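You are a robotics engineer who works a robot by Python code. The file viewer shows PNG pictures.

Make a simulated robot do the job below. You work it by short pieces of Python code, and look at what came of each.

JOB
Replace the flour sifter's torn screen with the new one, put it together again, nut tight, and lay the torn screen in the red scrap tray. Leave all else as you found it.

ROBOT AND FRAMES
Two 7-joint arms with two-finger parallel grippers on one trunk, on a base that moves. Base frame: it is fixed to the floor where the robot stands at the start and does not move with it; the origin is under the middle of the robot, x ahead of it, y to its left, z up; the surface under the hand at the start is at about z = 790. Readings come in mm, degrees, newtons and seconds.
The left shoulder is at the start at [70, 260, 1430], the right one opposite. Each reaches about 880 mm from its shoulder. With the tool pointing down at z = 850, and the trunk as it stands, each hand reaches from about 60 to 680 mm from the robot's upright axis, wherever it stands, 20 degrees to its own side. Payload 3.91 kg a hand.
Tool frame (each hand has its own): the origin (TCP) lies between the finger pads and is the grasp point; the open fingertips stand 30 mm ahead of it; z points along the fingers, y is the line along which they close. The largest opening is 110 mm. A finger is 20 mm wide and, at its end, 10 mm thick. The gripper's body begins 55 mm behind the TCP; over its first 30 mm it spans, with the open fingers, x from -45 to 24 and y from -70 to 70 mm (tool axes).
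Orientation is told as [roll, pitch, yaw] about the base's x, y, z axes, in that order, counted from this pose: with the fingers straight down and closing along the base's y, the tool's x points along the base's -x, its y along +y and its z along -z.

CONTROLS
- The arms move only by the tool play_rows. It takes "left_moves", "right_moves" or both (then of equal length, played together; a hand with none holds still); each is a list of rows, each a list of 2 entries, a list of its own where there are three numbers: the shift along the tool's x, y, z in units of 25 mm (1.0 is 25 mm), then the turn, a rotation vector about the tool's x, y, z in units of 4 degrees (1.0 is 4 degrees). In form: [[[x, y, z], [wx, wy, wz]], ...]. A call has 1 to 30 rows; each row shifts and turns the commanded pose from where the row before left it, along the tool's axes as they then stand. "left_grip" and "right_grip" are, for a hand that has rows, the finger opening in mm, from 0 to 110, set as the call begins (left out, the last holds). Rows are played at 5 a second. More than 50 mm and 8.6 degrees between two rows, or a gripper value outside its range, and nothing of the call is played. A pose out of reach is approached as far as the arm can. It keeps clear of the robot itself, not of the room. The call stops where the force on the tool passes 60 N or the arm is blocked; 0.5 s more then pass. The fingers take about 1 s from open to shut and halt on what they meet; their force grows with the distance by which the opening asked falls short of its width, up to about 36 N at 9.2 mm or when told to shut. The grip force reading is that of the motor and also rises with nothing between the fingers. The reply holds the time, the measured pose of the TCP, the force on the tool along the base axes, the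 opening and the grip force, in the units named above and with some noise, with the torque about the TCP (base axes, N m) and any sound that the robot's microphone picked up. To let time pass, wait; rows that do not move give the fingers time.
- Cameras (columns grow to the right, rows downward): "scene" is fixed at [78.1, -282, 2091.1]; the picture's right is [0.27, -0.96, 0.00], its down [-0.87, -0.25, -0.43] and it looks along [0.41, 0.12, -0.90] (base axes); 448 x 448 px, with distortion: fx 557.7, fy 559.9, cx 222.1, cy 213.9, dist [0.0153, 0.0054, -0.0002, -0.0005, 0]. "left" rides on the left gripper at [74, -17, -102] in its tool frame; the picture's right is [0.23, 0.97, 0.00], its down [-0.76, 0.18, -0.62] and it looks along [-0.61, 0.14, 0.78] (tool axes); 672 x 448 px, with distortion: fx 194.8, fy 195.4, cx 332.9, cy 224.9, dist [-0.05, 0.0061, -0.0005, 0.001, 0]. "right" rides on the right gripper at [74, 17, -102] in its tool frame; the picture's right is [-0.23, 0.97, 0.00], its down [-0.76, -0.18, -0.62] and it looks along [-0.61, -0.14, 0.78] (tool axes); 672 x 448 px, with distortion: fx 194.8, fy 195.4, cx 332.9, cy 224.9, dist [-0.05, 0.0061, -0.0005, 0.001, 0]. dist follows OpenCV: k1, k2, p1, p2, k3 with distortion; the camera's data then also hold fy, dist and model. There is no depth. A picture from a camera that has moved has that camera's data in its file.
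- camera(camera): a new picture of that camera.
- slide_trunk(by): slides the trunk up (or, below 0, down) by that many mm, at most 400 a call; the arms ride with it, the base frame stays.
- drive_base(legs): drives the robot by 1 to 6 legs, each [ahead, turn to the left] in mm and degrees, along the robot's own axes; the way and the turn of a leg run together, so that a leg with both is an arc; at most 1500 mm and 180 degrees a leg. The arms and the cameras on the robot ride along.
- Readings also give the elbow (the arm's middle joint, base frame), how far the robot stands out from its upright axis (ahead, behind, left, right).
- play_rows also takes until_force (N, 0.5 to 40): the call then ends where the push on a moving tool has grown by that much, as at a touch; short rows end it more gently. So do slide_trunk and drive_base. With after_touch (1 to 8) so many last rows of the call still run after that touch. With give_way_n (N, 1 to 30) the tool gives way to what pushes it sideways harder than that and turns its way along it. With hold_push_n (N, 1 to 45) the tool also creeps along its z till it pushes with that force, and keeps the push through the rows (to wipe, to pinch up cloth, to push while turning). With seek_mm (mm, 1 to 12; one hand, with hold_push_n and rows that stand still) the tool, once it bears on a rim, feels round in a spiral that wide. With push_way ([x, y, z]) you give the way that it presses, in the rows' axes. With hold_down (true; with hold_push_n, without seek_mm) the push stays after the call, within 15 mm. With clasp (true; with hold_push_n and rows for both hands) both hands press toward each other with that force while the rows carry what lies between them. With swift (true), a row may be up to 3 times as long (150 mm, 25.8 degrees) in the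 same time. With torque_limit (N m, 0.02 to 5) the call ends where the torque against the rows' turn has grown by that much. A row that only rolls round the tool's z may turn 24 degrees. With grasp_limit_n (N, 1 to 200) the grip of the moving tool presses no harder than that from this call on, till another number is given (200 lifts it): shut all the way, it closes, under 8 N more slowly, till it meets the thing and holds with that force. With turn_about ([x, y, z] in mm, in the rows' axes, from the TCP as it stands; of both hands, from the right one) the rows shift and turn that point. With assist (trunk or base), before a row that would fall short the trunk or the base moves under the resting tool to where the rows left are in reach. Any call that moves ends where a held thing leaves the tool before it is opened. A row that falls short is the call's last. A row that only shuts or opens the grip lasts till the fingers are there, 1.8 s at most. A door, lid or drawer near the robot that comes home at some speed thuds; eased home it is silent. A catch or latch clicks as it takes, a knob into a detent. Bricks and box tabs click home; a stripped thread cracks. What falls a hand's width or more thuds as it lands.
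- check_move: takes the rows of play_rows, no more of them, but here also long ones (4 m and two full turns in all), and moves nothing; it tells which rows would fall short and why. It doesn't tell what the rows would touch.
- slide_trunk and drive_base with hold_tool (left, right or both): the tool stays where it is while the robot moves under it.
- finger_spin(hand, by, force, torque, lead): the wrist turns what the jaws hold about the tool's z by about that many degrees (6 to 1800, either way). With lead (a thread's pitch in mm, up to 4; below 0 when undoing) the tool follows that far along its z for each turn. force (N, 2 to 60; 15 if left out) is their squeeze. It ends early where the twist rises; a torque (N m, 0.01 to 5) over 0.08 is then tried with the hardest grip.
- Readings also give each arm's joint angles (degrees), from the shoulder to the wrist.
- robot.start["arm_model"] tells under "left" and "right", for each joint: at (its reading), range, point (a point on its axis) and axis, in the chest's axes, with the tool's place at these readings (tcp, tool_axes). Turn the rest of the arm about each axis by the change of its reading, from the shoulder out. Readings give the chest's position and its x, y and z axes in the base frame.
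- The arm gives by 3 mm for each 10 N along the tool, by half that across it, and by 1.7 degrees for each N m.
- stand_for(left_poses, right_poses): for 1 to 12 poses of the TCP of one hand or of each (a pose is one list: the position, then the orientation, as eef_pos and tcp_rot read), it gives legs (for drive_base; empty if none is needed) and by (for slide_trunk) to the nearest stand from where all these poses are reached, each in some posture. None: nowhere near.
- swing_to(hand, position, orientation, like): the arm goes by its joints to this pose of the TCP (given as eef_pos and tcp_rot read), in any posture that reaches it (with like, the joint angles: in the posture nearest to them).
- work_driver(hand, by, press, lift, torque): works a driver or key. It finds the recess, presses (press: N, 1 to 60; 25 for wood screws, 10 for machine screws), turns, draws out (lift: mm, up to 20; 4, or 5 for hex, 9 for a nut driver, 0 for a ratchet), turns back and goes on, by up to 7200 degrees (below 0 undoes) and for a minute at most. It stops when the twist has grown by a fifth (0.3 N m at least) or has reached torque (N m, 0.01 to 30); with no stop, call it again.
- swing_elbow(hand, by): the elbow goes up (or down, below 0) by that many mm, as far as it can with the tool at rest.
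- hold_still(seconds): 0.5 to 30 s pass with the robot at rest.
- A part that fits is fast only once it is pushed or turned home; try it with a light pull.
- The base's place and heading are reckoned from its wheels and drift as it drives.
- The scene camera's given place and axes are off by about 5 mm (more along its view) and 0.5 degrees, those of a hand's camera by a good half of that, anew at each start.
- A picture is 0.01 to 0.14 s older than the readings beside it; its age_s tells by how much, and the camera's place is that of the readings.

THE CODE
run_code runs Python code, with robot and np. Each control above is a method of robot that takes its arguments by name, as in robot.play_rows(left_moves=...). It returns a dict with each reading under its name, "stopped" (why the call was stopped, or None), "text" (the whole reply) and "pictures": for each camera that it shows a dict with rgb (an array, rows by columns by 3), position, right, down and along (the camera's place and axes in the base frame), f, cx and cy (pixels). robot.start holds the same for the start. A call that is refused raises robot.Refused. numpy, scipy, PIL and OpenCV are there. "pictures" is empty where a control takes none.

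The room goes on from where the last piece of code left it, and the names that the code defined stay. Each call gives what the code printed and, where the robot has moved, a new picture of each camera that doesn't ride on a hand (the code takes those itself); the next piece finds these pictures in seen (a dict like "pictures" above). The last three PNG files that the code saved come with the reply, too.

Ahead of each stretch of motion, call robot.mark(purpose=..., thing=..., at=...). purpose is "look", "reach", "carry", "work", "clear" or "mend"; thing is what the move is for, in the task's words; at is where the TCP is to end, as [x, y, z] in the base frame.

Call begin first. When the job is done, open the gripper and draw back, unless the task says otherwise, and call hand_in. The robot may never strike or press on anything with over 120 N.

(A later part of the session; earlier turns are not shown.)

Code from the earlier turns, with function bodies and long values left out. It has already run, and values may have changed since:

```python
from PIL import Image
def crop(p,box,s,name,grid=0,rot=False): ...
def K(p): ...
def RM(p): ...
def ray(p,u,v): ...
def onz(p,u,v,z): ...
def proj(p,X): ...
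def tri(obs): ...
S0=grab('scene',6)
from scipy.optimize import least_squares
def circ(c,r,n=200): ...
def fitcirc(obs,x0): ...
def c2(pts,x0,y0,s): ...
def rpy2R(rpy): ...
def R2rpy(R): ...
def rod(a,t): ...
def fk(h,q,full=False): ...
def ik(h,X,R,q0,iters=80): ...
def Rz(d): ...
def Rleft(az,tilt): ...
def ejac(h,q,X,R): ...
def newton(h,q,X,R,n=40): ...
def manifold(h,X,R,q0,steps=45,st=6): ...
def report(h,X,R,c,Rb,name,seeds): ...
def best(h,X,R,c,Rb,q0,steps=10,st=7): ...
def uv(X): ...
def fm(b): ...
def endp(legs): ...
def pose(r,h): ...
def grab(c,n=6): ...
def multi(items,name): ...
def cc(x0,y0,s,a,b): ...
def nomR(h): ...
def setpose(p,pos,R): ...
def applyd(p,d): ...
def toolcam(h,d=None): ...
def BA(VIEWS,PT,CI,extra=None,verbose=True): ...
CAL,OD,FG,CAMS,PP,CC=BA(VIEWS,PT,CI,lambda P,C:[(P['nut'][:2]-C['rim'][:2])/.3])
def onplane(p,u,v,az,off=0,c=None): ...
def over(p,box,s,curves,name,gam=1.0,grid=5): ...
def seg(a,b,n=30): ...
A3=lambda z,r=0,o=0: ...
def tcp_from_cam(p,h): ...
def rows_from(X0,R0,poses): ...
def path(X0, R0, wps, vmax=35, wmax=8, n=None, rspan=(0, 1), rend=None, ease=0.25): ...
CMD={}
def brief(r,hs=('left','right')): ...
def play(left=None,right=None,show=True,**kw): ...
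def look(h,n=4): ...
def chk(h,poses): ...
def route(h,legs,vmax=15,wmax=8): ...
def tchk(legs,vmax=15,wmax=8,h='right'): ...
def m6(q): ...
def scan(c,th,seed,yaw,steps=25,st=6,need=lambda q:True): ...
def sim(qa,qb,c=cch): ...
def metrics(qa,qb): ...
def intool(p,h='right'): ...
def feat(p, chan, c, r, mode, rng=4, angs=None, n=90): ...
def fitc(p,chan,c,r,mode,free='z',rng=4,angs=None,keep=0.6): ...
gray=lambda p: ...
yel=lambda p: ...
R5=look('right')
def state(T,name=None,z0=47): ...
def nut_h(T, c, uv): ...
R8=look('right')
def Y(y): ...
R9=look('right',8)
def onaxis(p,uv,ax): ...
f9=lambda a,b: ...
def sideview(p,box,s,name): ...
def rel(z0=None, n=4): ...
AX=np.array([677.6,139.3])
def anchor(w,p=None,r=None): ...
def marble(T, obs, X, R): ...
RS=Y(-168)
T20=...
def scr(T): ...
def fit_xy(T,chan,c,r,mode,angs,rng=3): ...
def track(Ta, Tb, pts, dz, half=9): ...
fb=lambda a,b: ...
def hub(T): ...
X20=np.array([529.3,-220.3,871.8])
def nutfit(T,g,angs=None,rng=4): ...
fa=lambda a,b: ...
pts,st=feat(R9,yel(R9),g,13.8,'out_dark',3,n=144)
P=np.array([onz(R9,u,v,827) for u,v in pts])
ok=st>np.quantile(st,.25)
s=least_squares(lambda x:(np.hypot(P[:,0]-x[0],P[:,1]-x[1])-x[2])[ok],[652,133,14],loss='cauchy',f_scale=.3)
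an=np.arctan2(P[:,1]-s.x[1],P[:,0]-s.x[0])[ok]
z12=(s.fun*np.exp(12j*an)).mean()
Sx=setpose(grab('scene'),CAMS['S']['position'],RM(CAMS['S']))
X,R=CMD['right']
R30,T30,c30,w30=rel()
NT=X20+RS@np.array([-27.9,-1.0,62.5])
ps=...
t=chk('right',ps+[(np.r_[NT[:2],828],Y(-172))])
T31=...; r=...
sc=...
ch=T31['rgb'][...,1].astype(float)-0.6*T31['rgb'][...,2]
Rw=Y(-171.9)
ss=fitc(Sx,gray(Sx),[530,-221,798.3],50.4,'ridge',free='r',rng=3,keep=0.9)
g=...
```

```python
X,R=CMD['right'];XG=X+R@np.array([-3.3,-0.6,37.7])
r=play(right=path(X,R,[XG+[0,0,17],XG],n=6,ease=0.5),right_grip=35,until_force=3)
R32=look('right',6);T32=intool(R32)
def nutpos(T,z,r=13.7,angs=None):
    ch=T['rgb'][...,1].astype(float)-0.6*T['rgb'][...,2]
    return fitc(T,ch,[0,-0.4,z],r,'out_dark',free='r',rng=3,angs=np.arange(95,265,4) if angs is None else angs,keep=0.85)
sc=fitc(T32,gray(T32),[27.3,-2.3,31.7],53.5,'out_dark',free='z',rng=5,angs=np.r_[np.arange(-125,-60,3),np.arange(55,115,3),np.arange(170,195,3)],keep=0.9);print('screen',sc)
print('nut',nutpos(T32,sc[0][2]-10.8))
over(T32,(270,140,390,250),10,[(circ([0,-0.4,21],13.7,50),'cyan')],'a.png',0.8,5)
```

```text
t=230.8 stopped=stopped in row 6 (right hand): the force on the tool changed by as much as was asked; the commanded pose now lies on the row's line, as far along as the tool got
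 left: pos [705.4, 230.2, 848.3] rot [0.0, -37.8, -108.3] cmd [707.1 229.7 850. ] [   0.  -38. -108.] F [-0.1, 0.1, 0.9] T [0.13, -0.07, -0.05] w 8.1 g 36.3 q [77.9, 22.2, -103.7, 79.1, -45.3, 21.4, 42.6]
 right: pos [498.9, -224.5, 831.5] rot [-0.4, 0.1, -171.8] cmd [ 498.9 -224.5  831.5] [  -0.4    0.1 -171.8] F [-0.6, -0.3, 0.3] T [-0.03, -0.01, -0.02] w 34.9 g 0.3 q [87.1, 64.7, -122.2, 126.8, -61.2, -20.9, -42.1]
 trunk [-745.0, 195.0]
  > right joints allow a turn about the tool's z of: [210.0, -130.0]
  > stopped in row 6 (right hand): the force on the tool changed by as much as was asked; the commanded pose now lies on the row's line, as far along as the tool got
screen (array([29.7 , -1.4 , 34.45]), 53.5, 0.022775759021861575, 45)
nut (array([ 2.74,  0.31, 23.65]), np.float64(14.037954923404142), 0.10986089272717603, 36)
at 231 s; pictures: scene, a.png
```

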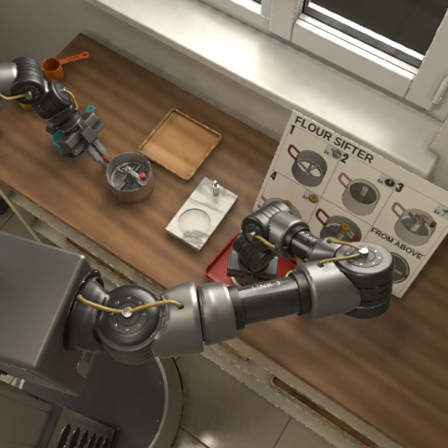

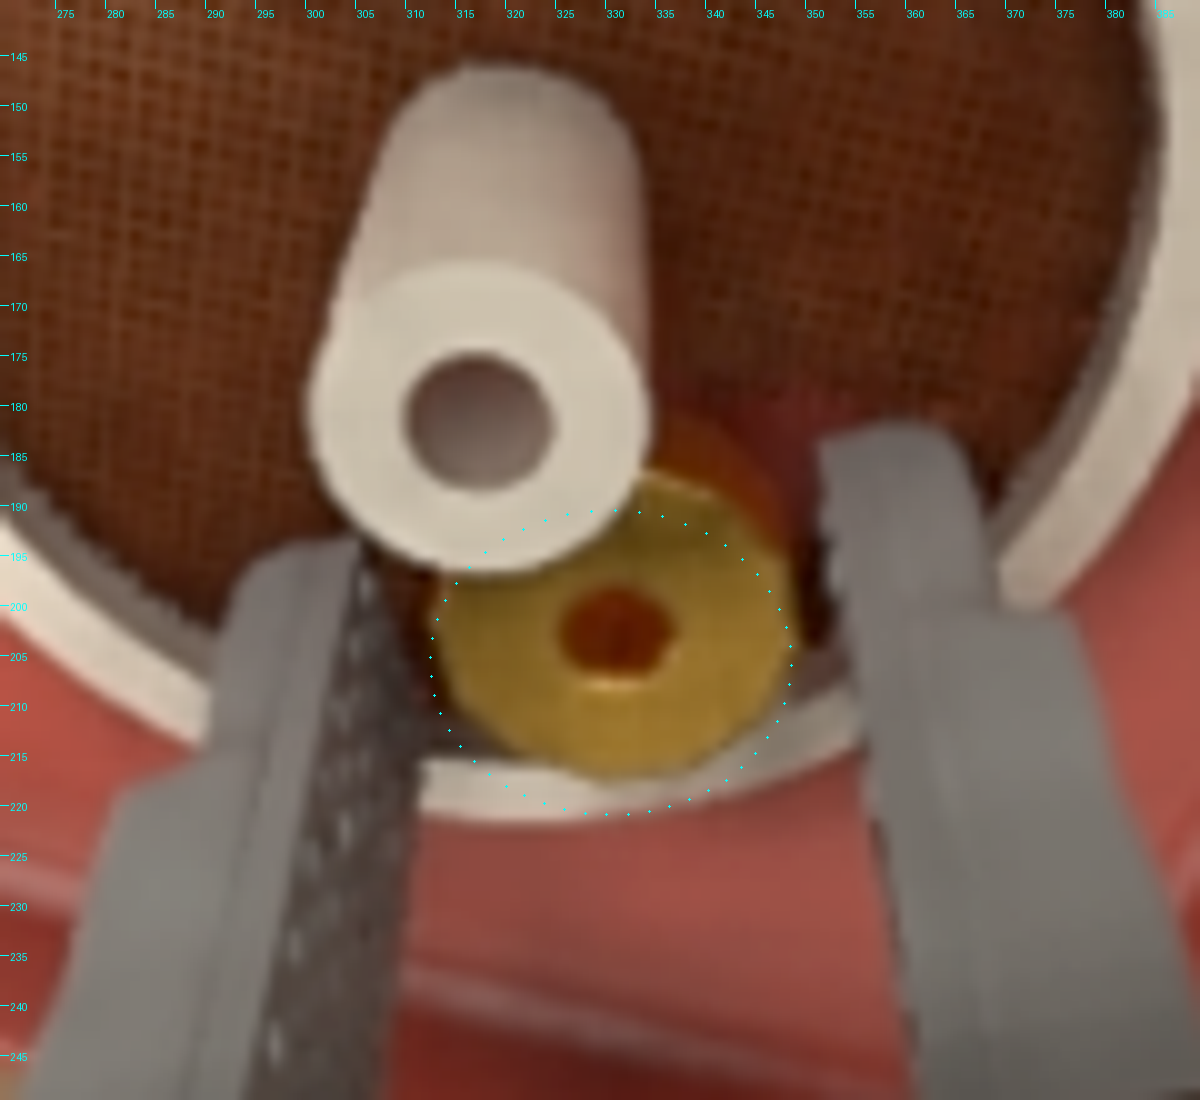

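```python
X,R=CMD['right'];XG=X+R@np.array([2.8,0.6,1.9])
r=play(right=[(X+R@np.array([2.0,0.4,0.6]),Y(-172)),(XG,Y(-172))],show=False);print(r['right_ft_force'],r['right_eef_pos'])
r=play(right=[CMD['right']],right_grip=0)
R33=look('right',6);T33=intool(R33)
sc=fitc(T33,gray(T33),[27,-2,32.5],53.5,'out_dark',free='z',rng=5,angs=np.r_[np.arange(-125,-60,3),np.arange(55,115,3),np.arange(172,192,3)],keep=0.9);print('screen',sc)
print('nut',nutpos(T33,sc[0][2]-10.8,angs=np.r_[np.arange(130,230,4),np.arange(10,60,4)]))
over(T33,(270,140,390,250),10,[(circ([0,-0.4,21.6],13.7,50),'cyan')],'a.png',0.8,5)
```

```text
[-2.2, -0.8, 6.6] [503.0, -224.9, 831.0]
t=232.0 stopped=None
 left: pos [705.4, 230.1, 848.3] rot [0.0, -37.8, -108.3] cmd [707.1 229.7 850. ] [   0.  -38. -108.] F [-0.4, -0.6, 0.5] T [0.12, -0.06, -0.02] w 8.1 g 36.0 q [77.9, 22.2, -103.7, 79.1, -45.3, 21.3, 42.6]
 right: pos [503.2, -224.8, 833.0] rot [0.2, -0.1, -172.0] cmd [ 501.8 -224.7  829.6] [   0.    0. -172.] F [-2.8, -1.0, 5.2] T [-0.16, 0.04, 0.01] w 27.0 g 36.2 q [87.1, 63.9, -122.1, 126.1, -61.7, -20.8, -41.8]
 trunk [-745.0, 195.0]
  > right joints allow a turn about the tool's z of: [210.0, -130.0]
screen (array([28.58, -4.95, 33.93]), 53.5, 0.04575690070878835, 44)
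nut (array([ 0.94, -0.25, 23.13]), np.float64(13.368131872729156), 0.12209594100004395, 32)
at 232 s; pictures: scene, a.png
```

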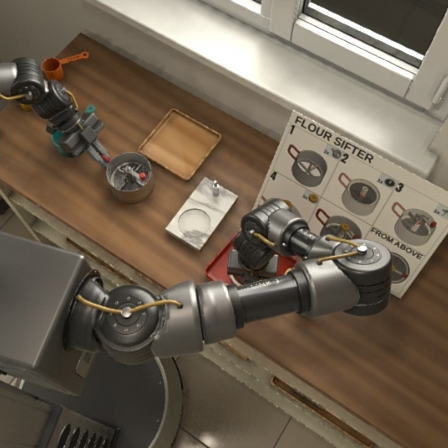

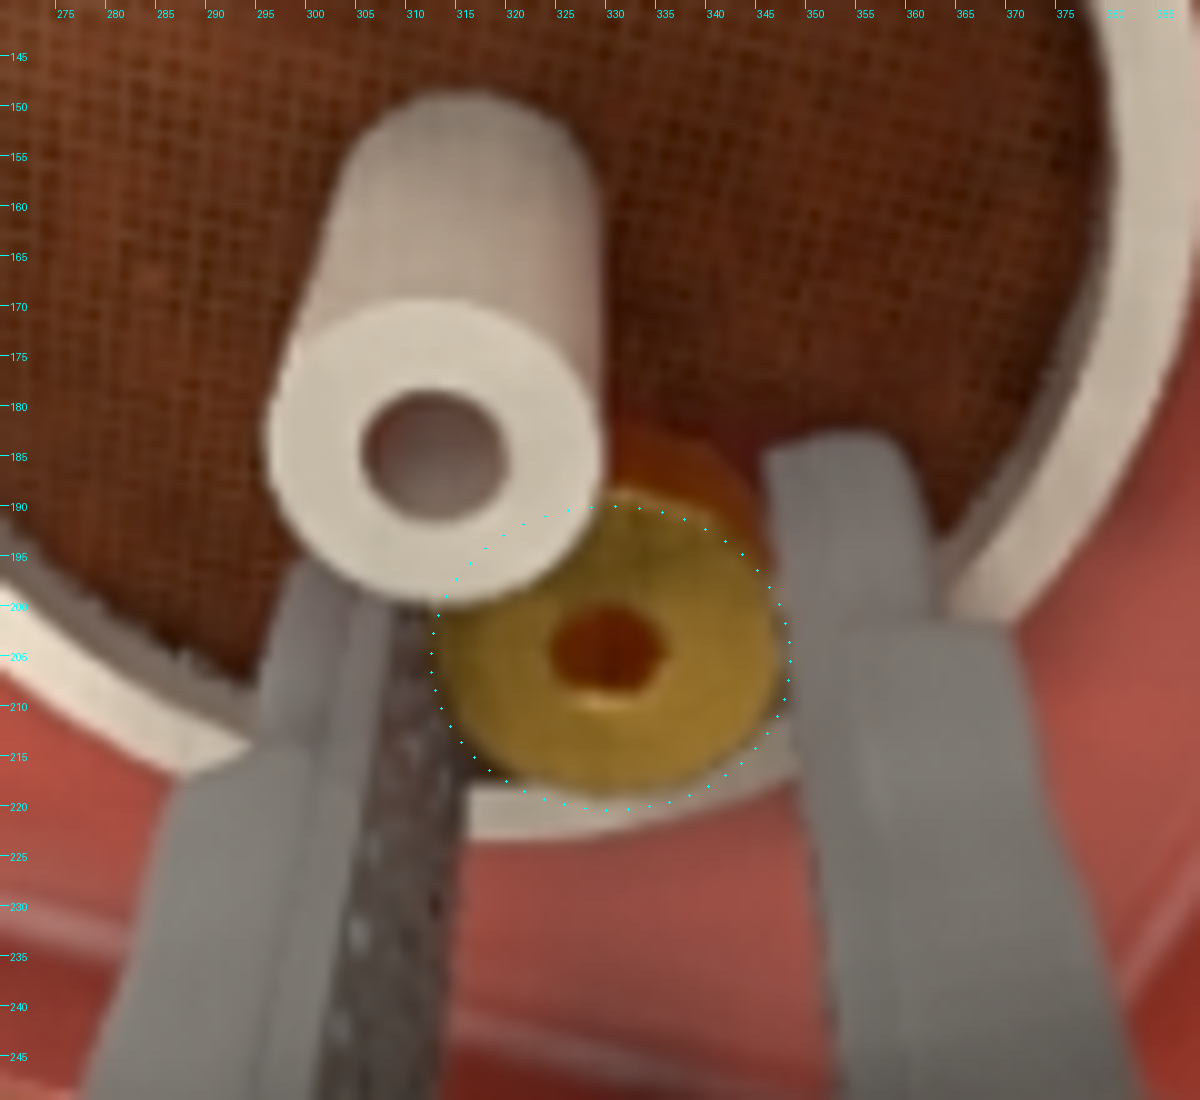

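```python
X,R=CMD['right']
robot.mark(purpose='carry',thing='nut',at=[float(AX[0]),float(AX[1]),917])
r=play(right=path(X,R,[X+[0,0,48]],n=4,ease=0.5),show=False);print(r['stopped'],r['right_ft_force'],r['right_grip_width'])
if not r['stopped']:
    ps=path(*CMD['right'],[[530,-170,915],[600,-20,945],[660,100,944],np.r_[AX,932]],rend=Y(-40),vmax=36,ease=0.6,rspan=(0.03,0.95),wmax=8.4)
    t=chk('right',ps);print(len(ps),t)
    if t.startswith('every'):
        r=play(right=ps)
        R34,T34,c34,w34=rel(n=6)
        T8b=intool(R8)
        def nutfull(T,z):
            ch=T['rgb'][...,1].astype(float)-0.6*T['rgb'][...,2]
            return fitc(T,gray(T),[0.5,-0.4,z],4.3,'out_bright',free='r',rng=2,keep=0.9)
        print('hole now',nutfull(T34,23.1),'hole when it came off',nutfull(T8b,22))
        over(T34,(250,100,420,270),7,[(circ(c34,55.9,100),'lime'),(circ([0.9,-0.3,23.1],13.7,40),'cyan')],'a.png',0.8,10)
        crop(grab('scene'),(90,140,310,320),5,'b.png')
```

```text
None [-0.6, 0.9, -1.1] 27.0
23 every row is in reach
t=238.3 stopped=None
 left: pos [705.8, 229.9, 848.3] rot [-0.1, -37.8, -108.2] cmd [707.1 229.7 850. ] [   0.  -38. -108.] F [0.5, -1.8, 1.0] T [-0.04, 0.01, 0.05] w 8.1 g 36.8 q [77.9, 22.2, -103.7, 79.1, -45.2, 21.4, 42.7]
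 right: pos [677.9, 140.1, 931.7] rot [-0.3, -0.1, -40.3] cmd [677.6 139.3 932. ] [  0.   0. -40.] F [1.2, -0.2, -0.5] T [0.01, 0.0, 0.0] w 27.0 g 35.8 q [100.5, 1.0, -115.4, 91.2, -64.9, 10.1, -140.8]
 trunk [-745.0, 195.0]
  > right joints allow a turn about the tool's z of: [320.0, -40.0]
rim in tool [ 0.42  0.08 72.12] res 0.08 -> in cmd frame [677.33 139.63 859.88]
hole now (array([ 0.05, -0.41, 23.1 ]), np.float64(4.391744994317909), 0.005267535833954007, 81) hole when it came off (array([ 0.61, -0.15, 22.  ]), np.float64(4.326206880084515), 0.07047748757258177, 81)
at 238 s; pictures: scene, a.png, b.png
```

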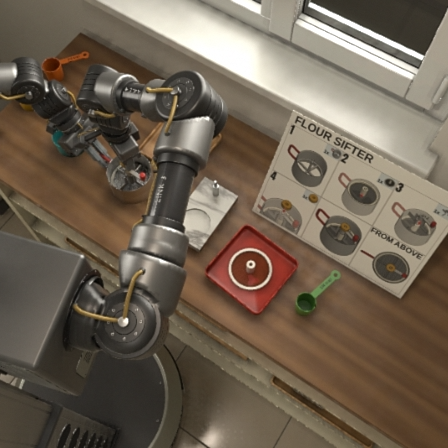

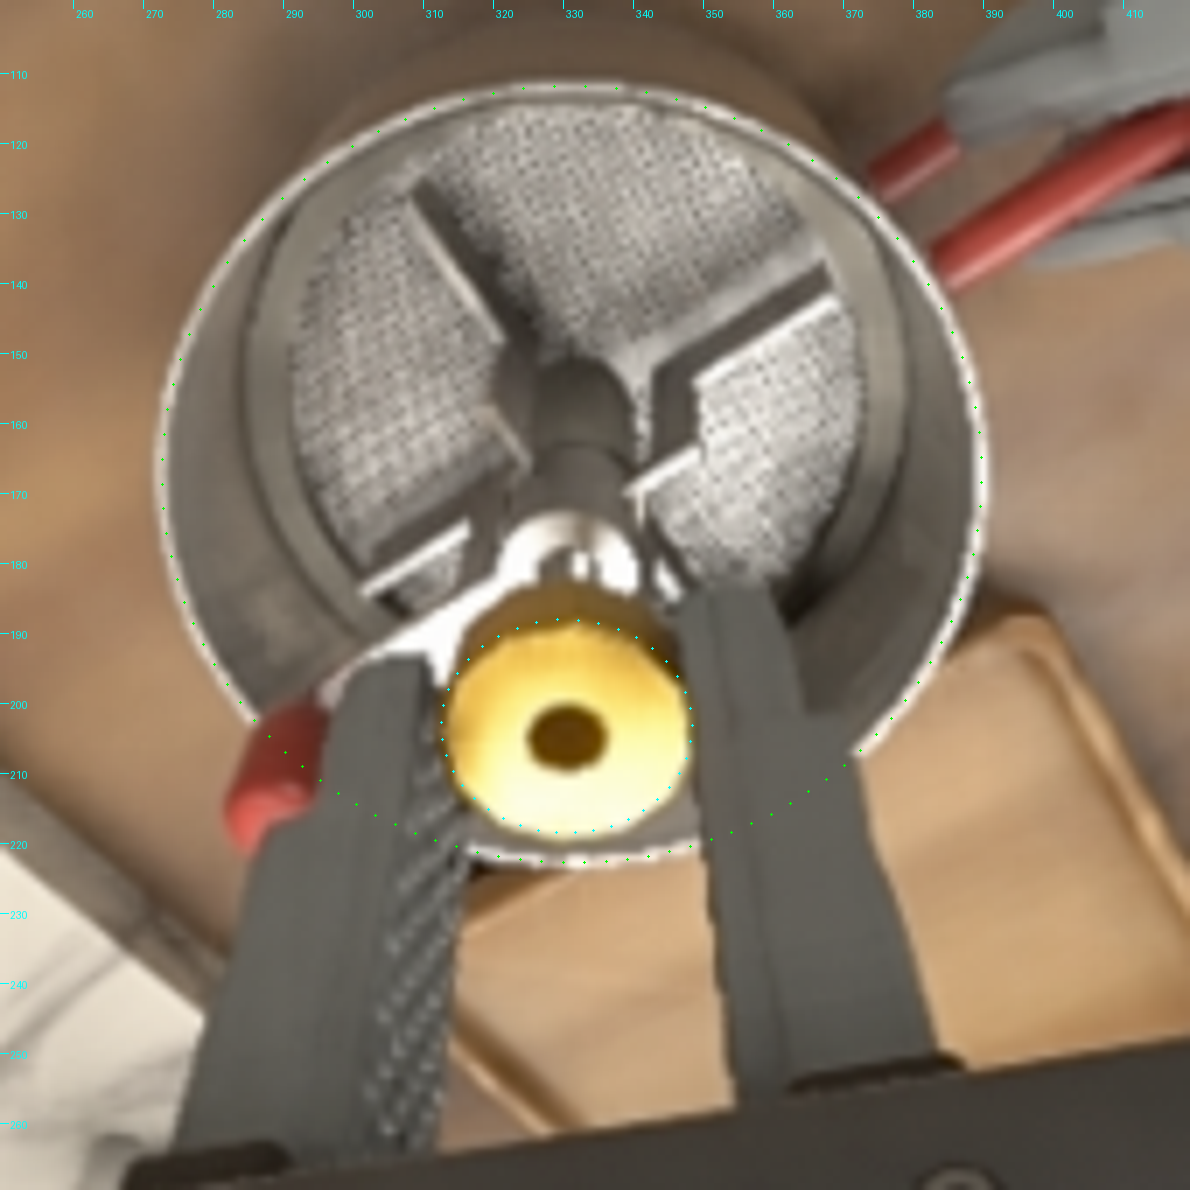

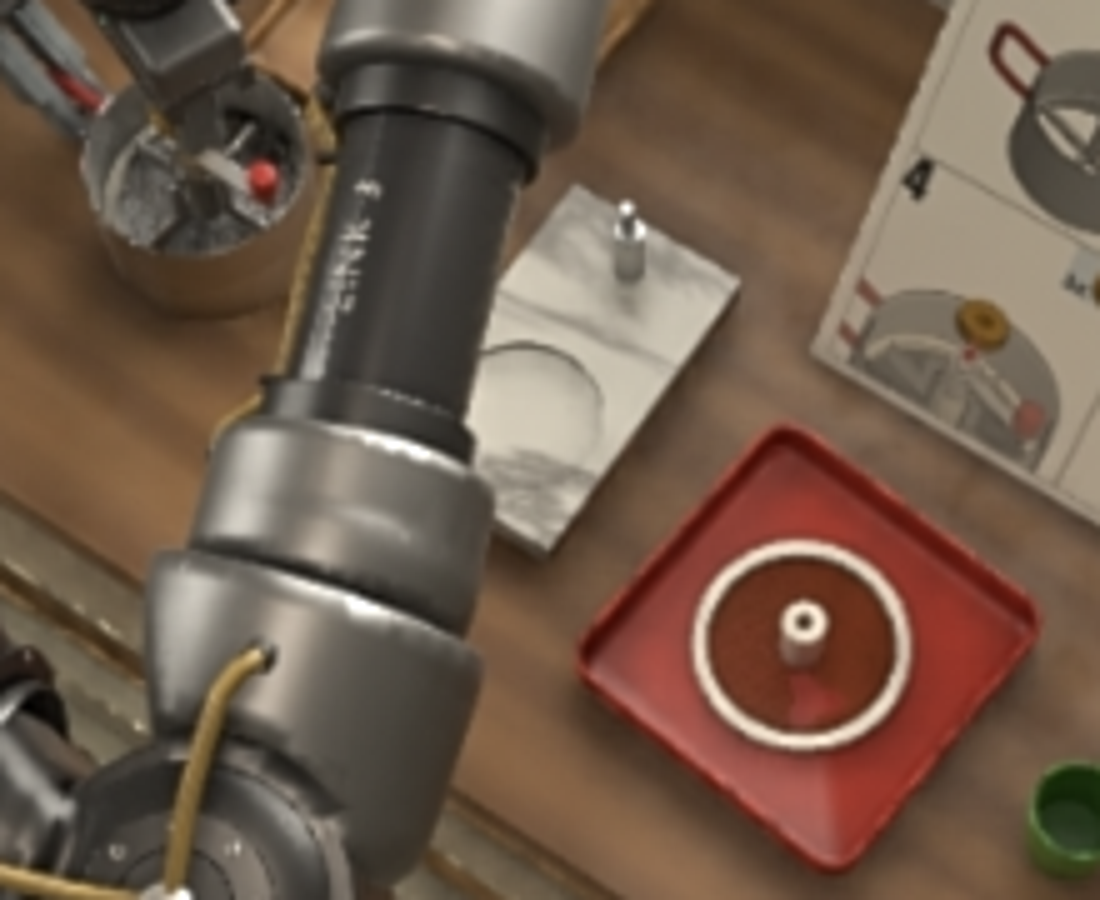

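```python
X,R=CMD['right'];X1=X+R@np.array([0.2,0.45,0])
Rn=rpy2R([0.2,0.1,-40])
r=play(right=[(X1-[0,0,k],Rn) for k in (3,6,8,9.5,11,12.5,14,15.5,17,18.5,20,21.5)],until_force=4)
R35,T35,c35,w35=rel(n=6)
print('hole',nutfull(T35,23.1))
over(T35,(280,150,390,240),11,[(circ([0.3,-0.3,23.1],13.7,40),'cyan')],'a.png',0.8,5)
```

```text
t=240.4 stopped=stopped in row 8 (right hand): the force on the tool changed by as much as was asked; the commanded pose now lies on the row's line, as far along as the tool got
 left: pos [705.7, 230.0, 848.3] rot [-0.1, -37.8, -108.2] cmd [707.1 229.7 850. ] [   0.  -38. -108.] F [-0.2, -0.6, 0.2] T [0.18, 0.01, 0.07] w 8.1 g 35.6 q [77.9, 22.2, -103.7, 79.1, -45.2, 21.4, 42.7]
 right: pos [679.0, 139.2, 920.9] rot [-0.3, -0.1, -40.3] cmd [679.  139.2 920.9] [ -0.3  -0.1 -40.3] F [-0.9, 0.2, -0.6] T [-0.02, 0.05, 0.04] w 27.0 g 35.5 q [99.2, 0.7, -116.1, 90.2, -64.2, 9.2, -141.3]
 trunk [-745.0, 195.0]
  > right joints allow a turn about the tool's z of: [320.0, -40.0]
  > stopped in row 8 (right hand): the force on the tool changed by as much as was asked; the commanded pose now lies on the row's line, as far along as the tool got
rim in tool [ 1.1  -0.61 60.11] res 0.06 -> in cmd frame [677.64 139.13 860.79]
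hole (array([ 0.04, -0.42, 23.1 ]), np.float64(4.431215359753903), 0.0024855702465238494, 81)
at 240 s; pictures: scene, a.png
```

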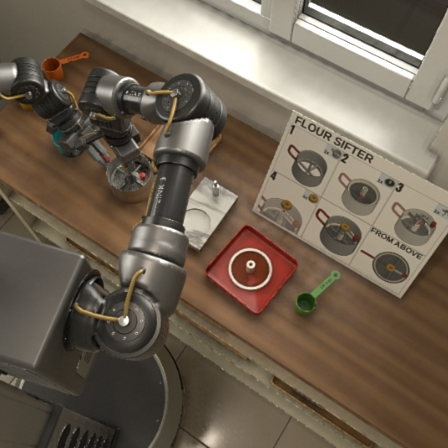

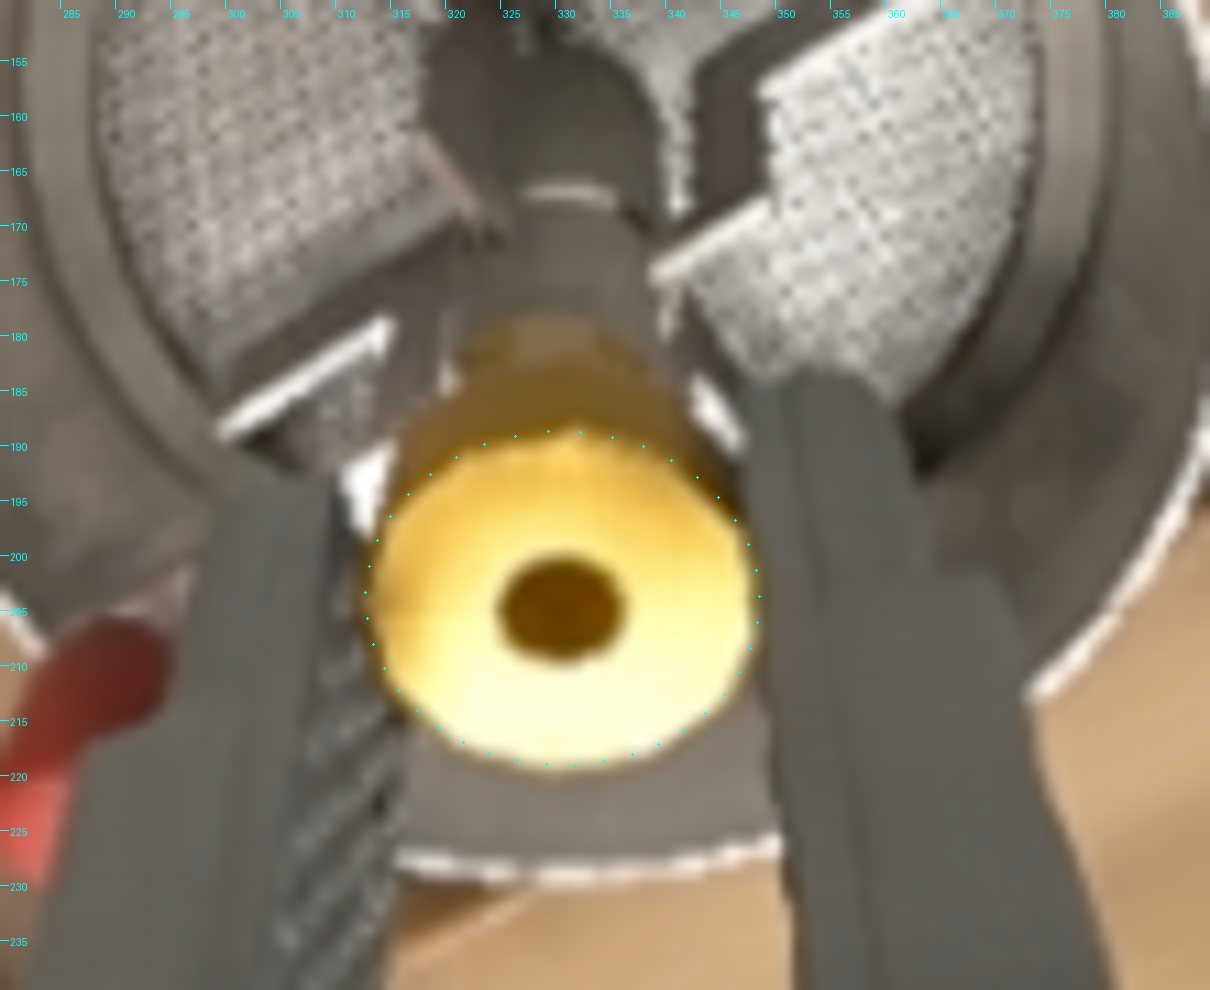

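```python
X,R=CMD['right']
r=play(right=[(X+R@np.array([0.7,-0.15,0]),rpy2R([0,0,-40]))],show=False)
r=play(right=[CMD['right']]*3,hold_push_n=5,seek_mm=2)
R36,T36,c36,w36=rel(n=6)
print('hole',nutfull(T36,23.1))
over(T36,(280,150,390,240),11,[(circ([0.3,-0.3,23.1],13.7,40),'cyan')],'a.png',0.8,5)
```

```text
t=244.6 stopped=stopped in row 3 (right hand): it sank and bears again, or is held from two sides; the commanded pose is now the measured one
 left: pos [706.0, 230.2, 848.3] rot [0.0, -37.9, -108.2] cmd [707.1 229.7 850. ] [   0.  -38. -108.] F [1.3, 0.3, -1.6] T [-0.12, 0.08, 0.06] w 8.1 g 36.1 q [77.9, 22.3, -103.7, 79.1, -45.1, 21.4, 42.8]
 right: pos [679.1, 139.3, 912.5] rot [-0.1, 0.0, -39.8] cmd [679.1 139.3 912.5] [ -0.1   0.  -39.8] F [-0.1, -0.1, -0.1] T [-0.02, -0.01, -0.03] w 26.6 g 36.4 q [98.4, 0.8, -116.6, 89.8, -63.6, 8.7, -142.2]
 trunk [-745.0, 195.0]
  > right joints allow a turn about the tool's z of: [320.0, -40.0]
  > the right tool went since the first touch: [0.4, -0.5, -7.7]
  > stopped in row 3 (right hand): it sank and bears again, or is held from two sides; the commanded pose is now the measured one
rim in tool [ 1.04 -0.19 52.53] res 0.07 -> in cmd frame [678.12 139.75 859.97]
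hole (array([ 0.16, -0.32, 23.1 ]), np.float64(4.436151165296212), 0.07689668001447103, 81)
at 245 s; pictures: scene, a.png
```

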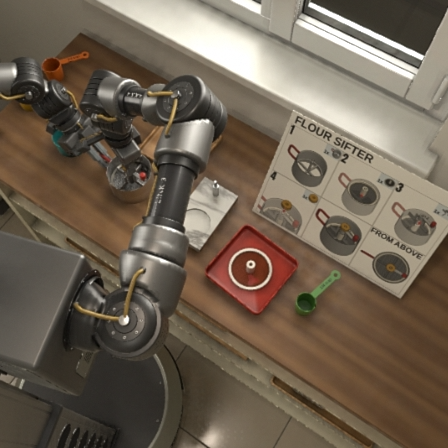

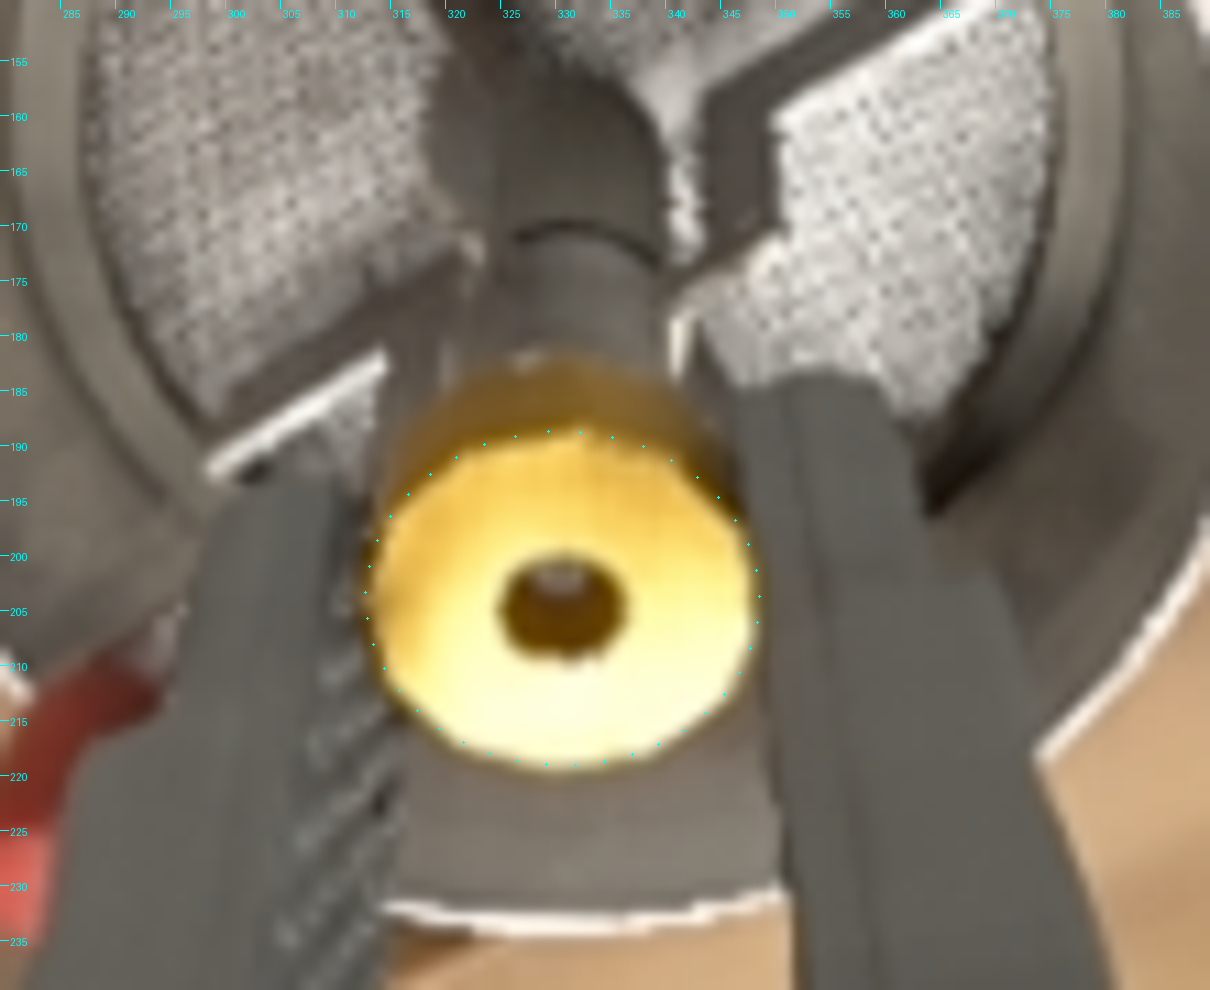

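```python
robot.mark(purpose='work',thing='nut',at=[678,139.5,906])
rows=[[[0,0,0],[0,0,a/4]] for a in [10,16]+[20]*12+[14,10]]
try:
    r=robot.play_rows(right_moves=rows,hold_push_n=4,torque_limit=0.3,turn_about=[0.8,-0.2,0])
except robot.Refused as e:
    print('refused',e);r=robot.play_rows(right_moves=rows,hold_push_n=4,torque_limit=0.3)
CMD['right']=pose(r,'right');brief(r)
R37,T37,c37,w37=rel(n=6)
print('hole',nutfull(T37,21.6))
over(T37,(280,150,390,240),11,[(circ([1,-0.3,21.6],13.7,40),'cyan')],'a.png',0.8,5)
```

```text
t=248.2 stopped=None
 left: pos [705.8, 229.8, 848.3] rot [-0.1, -38.0, -107.9] cmd [707.1 229.7 850. ] [   0.  -38. -108.] F [0.1, -1.4, 1.0] T [0.05, 0.04, 0.08] w 8.1 g 35.4 q [77.8, 22.2, -103.7, 79.0, -45.1, 21.5, 42.8]
 right: pos [678.4, 140.2, 911.8] rot [-0.1, -0.3, 30.2] cmd [678.4 140.2 911.8] [-0.1 -0.3 30.2] F [1.8, 0.8, 3.1] T [-0.01, 0.0, 0.06] w 26.6 g 36.2 q [85.2, 3.9, -94.3, 85.3, -84.9, -4.6, 140.2]
 trunk [-745.0, 195.0]
  > right joints allow a turn about the tool's z of: [30.0, -330.0]
rim in tool [ 1.1  -0.45 51.99] res 0.07 -> in cmd frame [677.95 139.31 859.8 ]
hole (array([ 1.33, -0.61, 21.6 ]), np.float64(4.388802553839584), 0.08669768251027143, 81)
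at 248 s; pictures: scene, a.png
```

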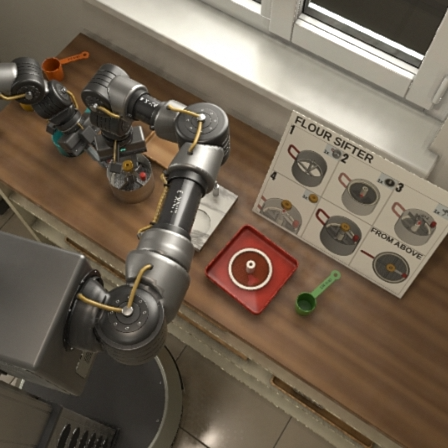

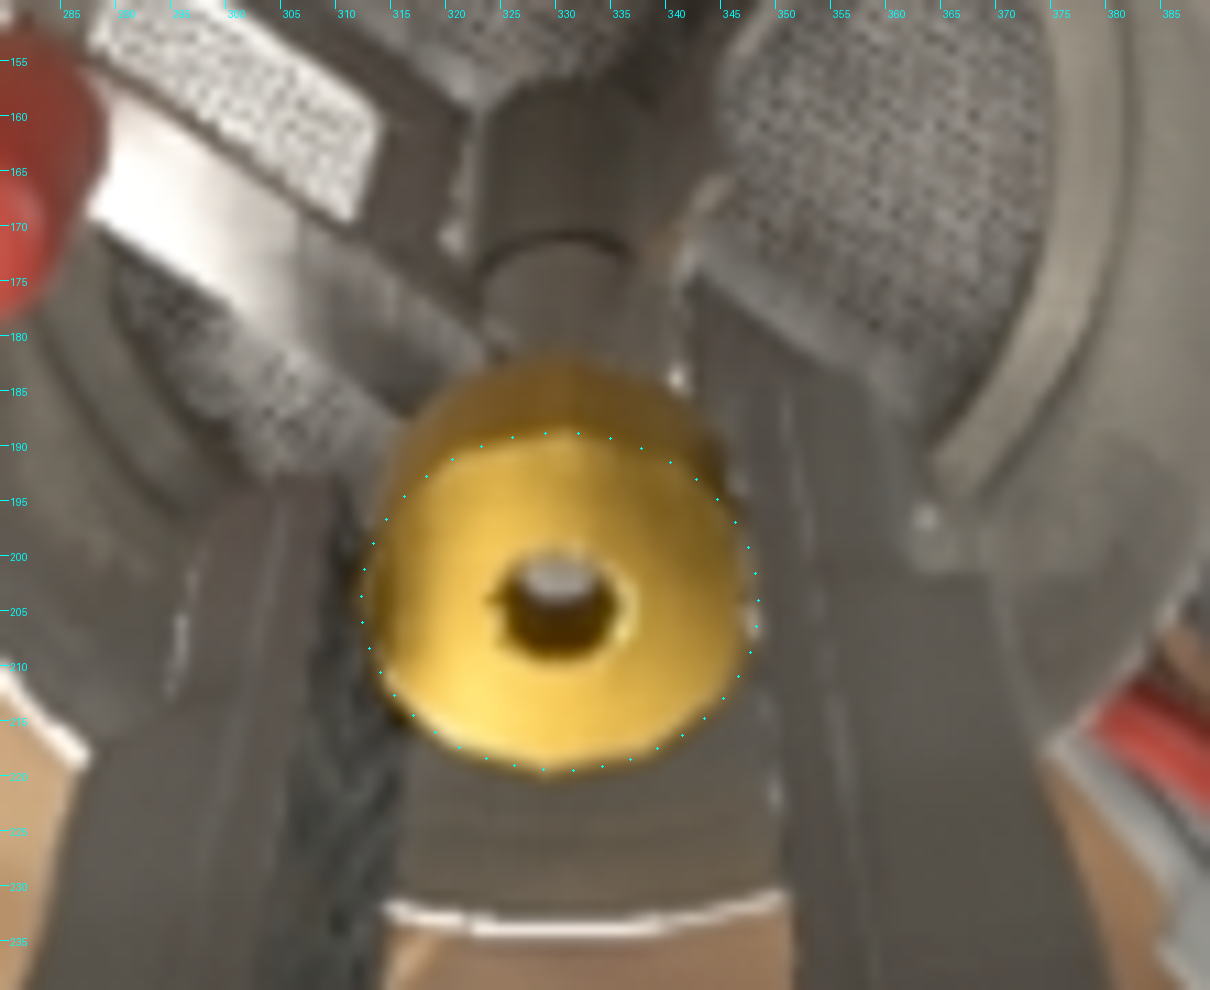

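```python
robot.mark(purpose='work',thing='nut',at=[678,139.5,906])
r=robot.finger_spin(hand='right',by=1800,force=18,torque=0.5,lead=1.5)
CMD['right']=pose(r,'right');brief(r)
R38,T38,c38,w38=rel(n=6)
over(T38,(280,150,390,240),11,[(circ([c38[0],c38[1],c38[2]-25.1],13.7,40),'cyan')],'a.png',0.8,5)
```

```text
t=315.2 stopped=None
 left: pos [707.3, 229.0, 848.8] rot [-0.1, -37.9, -108.2] cmd [707.1 229.7 850. ] [   0.  -38. -108.] F [0.8, -1.1, 1.2] T [0.15, -0.03, 0.01] w 8.1 g 36.0 q [77.8, 22.1, -103.8, 78.8, -45.1, 21.4, 42.6]
 right: pos [677.7, 140.3, 905.2] rot [0.0, 0.0, 19.1] cmd [677.7 140.3 905.2] [ 0.   0.  19.1] F [-0.5, -0.2, 0.7] T [0.01, 0.01, -0.02] w 42.1 g 0.0 q [85.1, 3.9, -95.5, 85.3, -83.7, -4.5, 151.3]
 trunk [-745.0, 195.0]
  > fingers rolled: 1090.0
  > strokes: 7
rim in tool [-0.4  -0.24 46.07] res 0.07 -> in cmd frame [678.16 140.2  859.13]
at 315 s; pictures: scene, a.png
```

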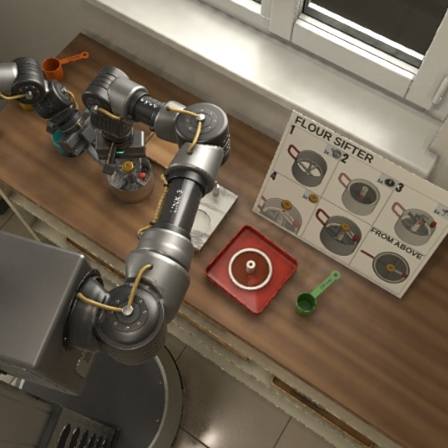

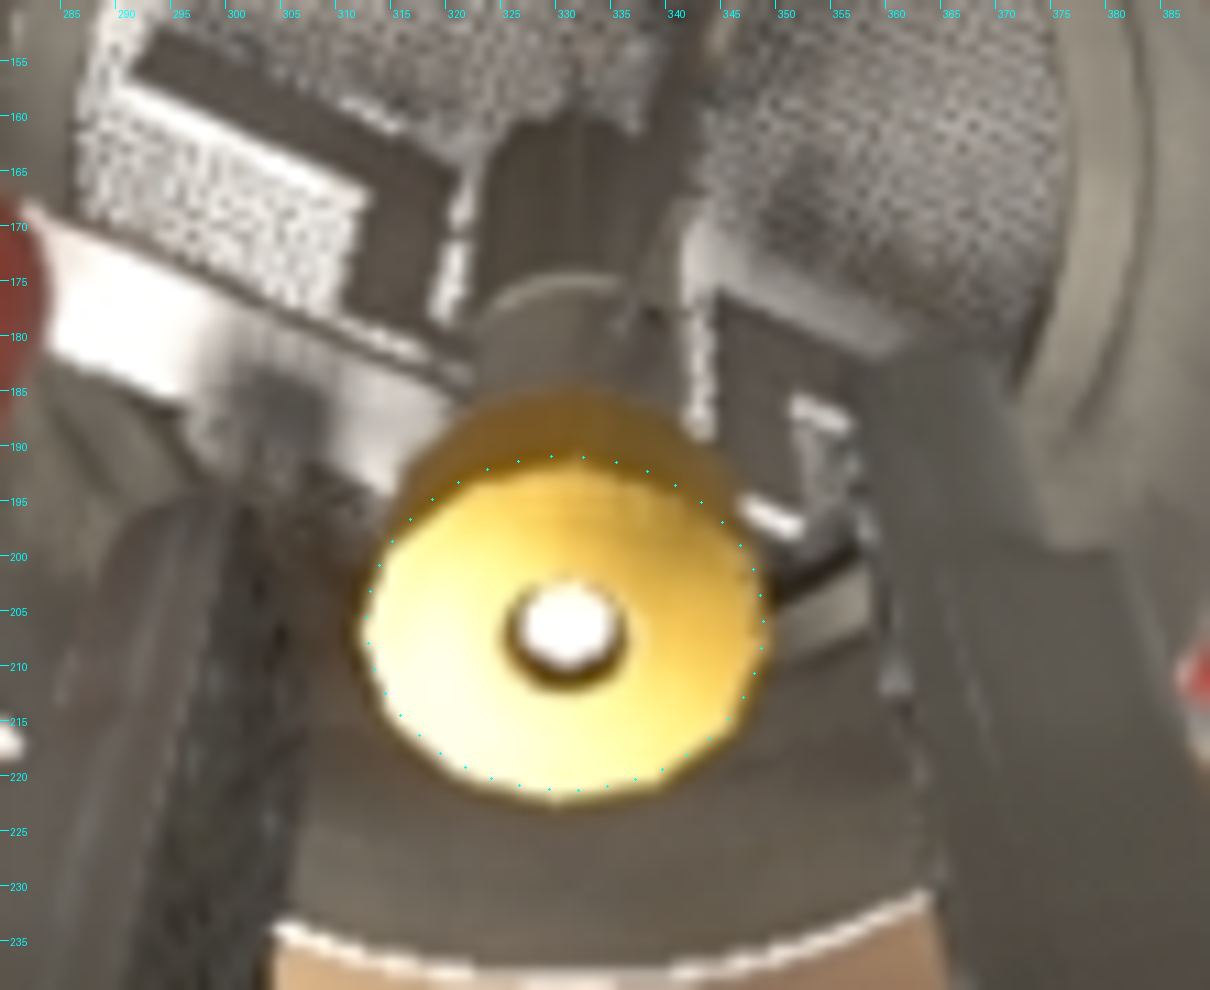

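```python
r=robot.finger_spin(hand='right',by=720,force=18,torque=0.5,lead=1.5)
CMD['right']=pose(r,'right');brief(r)
R39,T39,c39,w39=rel(n=6)
a=over(T39,(300,175,365,235),10,[(circ([c39[0],c39[1],c39[2]-25.1],13.7,40),'cyan')],'/tmp/t.jpg',0.9,5)
T5b=intool(R5);c5b=state(T5b)
b=over(T5b,(300,175,365,235),10,[(circ([c5b[0],c5b[1],c5b[2]-25.1],13.7,40),'cyan')],'/tmp/t.jpg',0.9,5)
o=Image.new('RGB',(a.width*2,a.height));o.paste(a,(0,0));o.paste(b,(a.width,0));o.save('a.png')
over(T39,(230,90,440,290),6,[],'b.png',0.8,10)
```

```text
t=374.5 stopped=the twist at the wrist rose to the torque asked for
 left: pos [706.9, 229.2, 848.7] rot [0.2, -37.9, -108.6] cmd [707.1 229.7 850. ] [   0.  -38. -108.] F [-1.1, 1.6, -0.2] T [-0.09, 0.04, -0.09] w 8.1 g 35.9 q [77.8, 22.2, -103.8, 78.8, -45.0, 21.5, 42.3]
 right: pos [676.3, 141.6, 904.9] rot [0.1, -0.5, 133.9] cmd [676.3 141.6 904.9] [  0.1  -0.5 133.9] F [-1.1, -0.5, 0.1] T [0.0, 0.02, 0.02] w 42.1 g 0.2 q [88.1, 3.5, -100.7, 86.2, -78.9, -0.7, 38.0]
 trunk [-746.0, 194.0]
  > fingers rolled: 604.0
  > strokes: 6
  > stopped: the twist at the wrist rose to the torque asked for
rim in tool [-0.01  0.39 47.35] res 0.08 -> in cmd frame [675.67 141.57 857.55]
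at 375 s; pictures: scene, a.png, b.png
```

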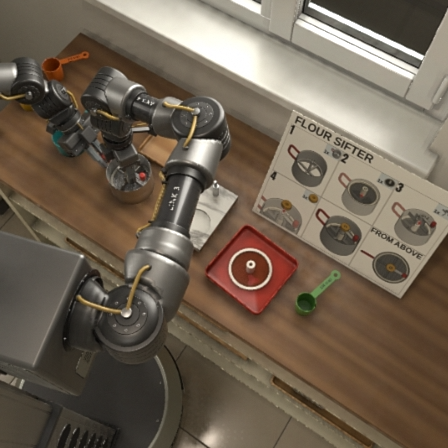

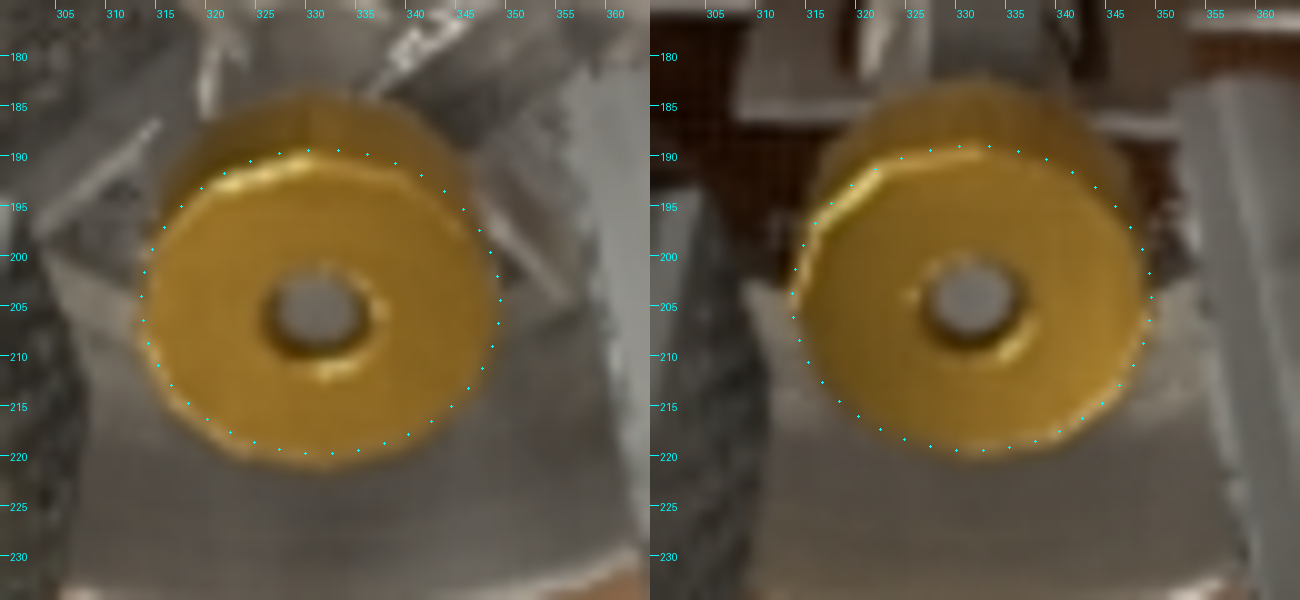

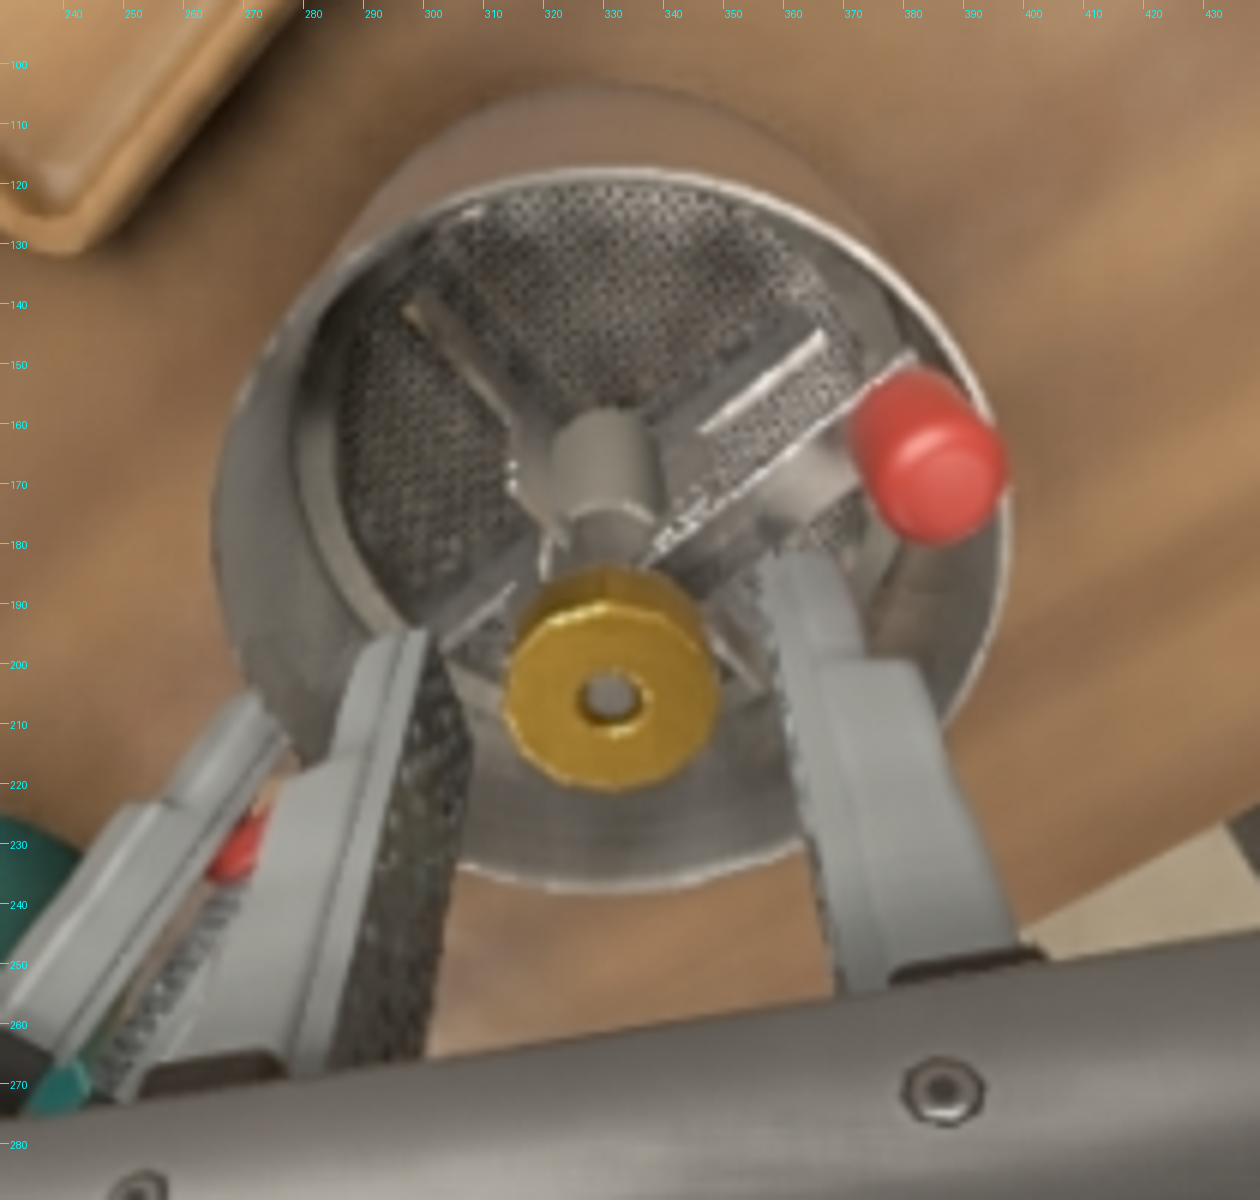

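```python
print(r['text'][-300:])
XR,RR=CMD['right'];XLc,RLc=CMD['left']
XRe=np.array([640,40,1005.]);XLe=XLc-RLc[:,2]*110+[0,0,25]
robot.mark(purpose='clear',thing='flour sifter',at=[float(v) for v in XRe])
pr_=[(XR+[0,0,8],RR),(XR+[0,0,24],RR),(XR+[0,0,44],RR)];pr_+=path(*pr_[-1],[[668,120,980],XRe],n=6,ease=0.4)
pl=[(XLc,RLc)]*3+path(XLc,RLc,[XLc-RLc[:,2]*50,XLe],n=6,ease=0.7)
t=robot.check_move(left_moves=rows_from(*CMD['left'],pl),right_moves=rows_from(*CMD['right'],pr_))['text'];print(t)
if t.startswith('every'):
    r=play(left=pl,right=pr_,left_grip=50,right_grip=50)
    RF=look('right',6);LF=look('left',6);SF=grab('scene',6)
    crop(RF,(100,60,520,330),3,'a.png');crop(LF,(150,50,520,300),3,'b.png')
    a=crop(S0,(0,30,360,340),2,'/tmp/t.jpg');b=crop(SF,(0,30,360,340),2,'/tmp/t.jpg')
    o=Image.new('RGB',(a.width*2,a.height));o.paste(a,(0,0));o.paste(b,(a.width,0));o.save('c.png')
```

```text
robot x, y, heading: [175.2, 177.5, -0.9]
stands out: [628.0, 284.0, 453.0, 326.0]
chest position: [172.2, 179.7, 1235.8]
chest axes: [[0.9999, -0.0164, 0.0], [0.0164, 0.9999, -0.0001], [0.0, 0.0001, 1.0]]
fingers rolled: 604.0
strokes: 6
stopped: the twist at the wrist rose to the torque asked for
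every row is in reach
t=376.8 stopped=None
 left: pos [727.7, 294.1, 961.0] rot [0.1, -37.9, -108.1] cmd [728.  294.1 961.7] [   0.  -38. -108.] F [0.7, -0.2, 0.2] T [-0.02, -0.02, 0.0] w 49.4 g 0.0 q [89.4, 31.2, -100.7, 85.1, -53.7, 29.8, 43.8]
 right: pos [639.7, 38.3, 1009.0] rot [0.0, -0.5, 133.9] cmd [ 640.   40. 1005.] [  0.1  -0.5 133.9] F [-0.6, -0.7, -0.1] T [-0.01, 0.0, -0.01] w 50.1 g 0.1 q [110.1, 18.4, -111.8, 113.1, -68.3, 12.1, 48.5]
 trunk [-746.0, 194.0]
  > left joints allow a turn about the tool's z of: [240.0, -140.0]
  > right joints allow a turn about the tool's z of: [120.0, -220.0]
at 377 s; pictures: scene, a.png, b.png, c.png
```

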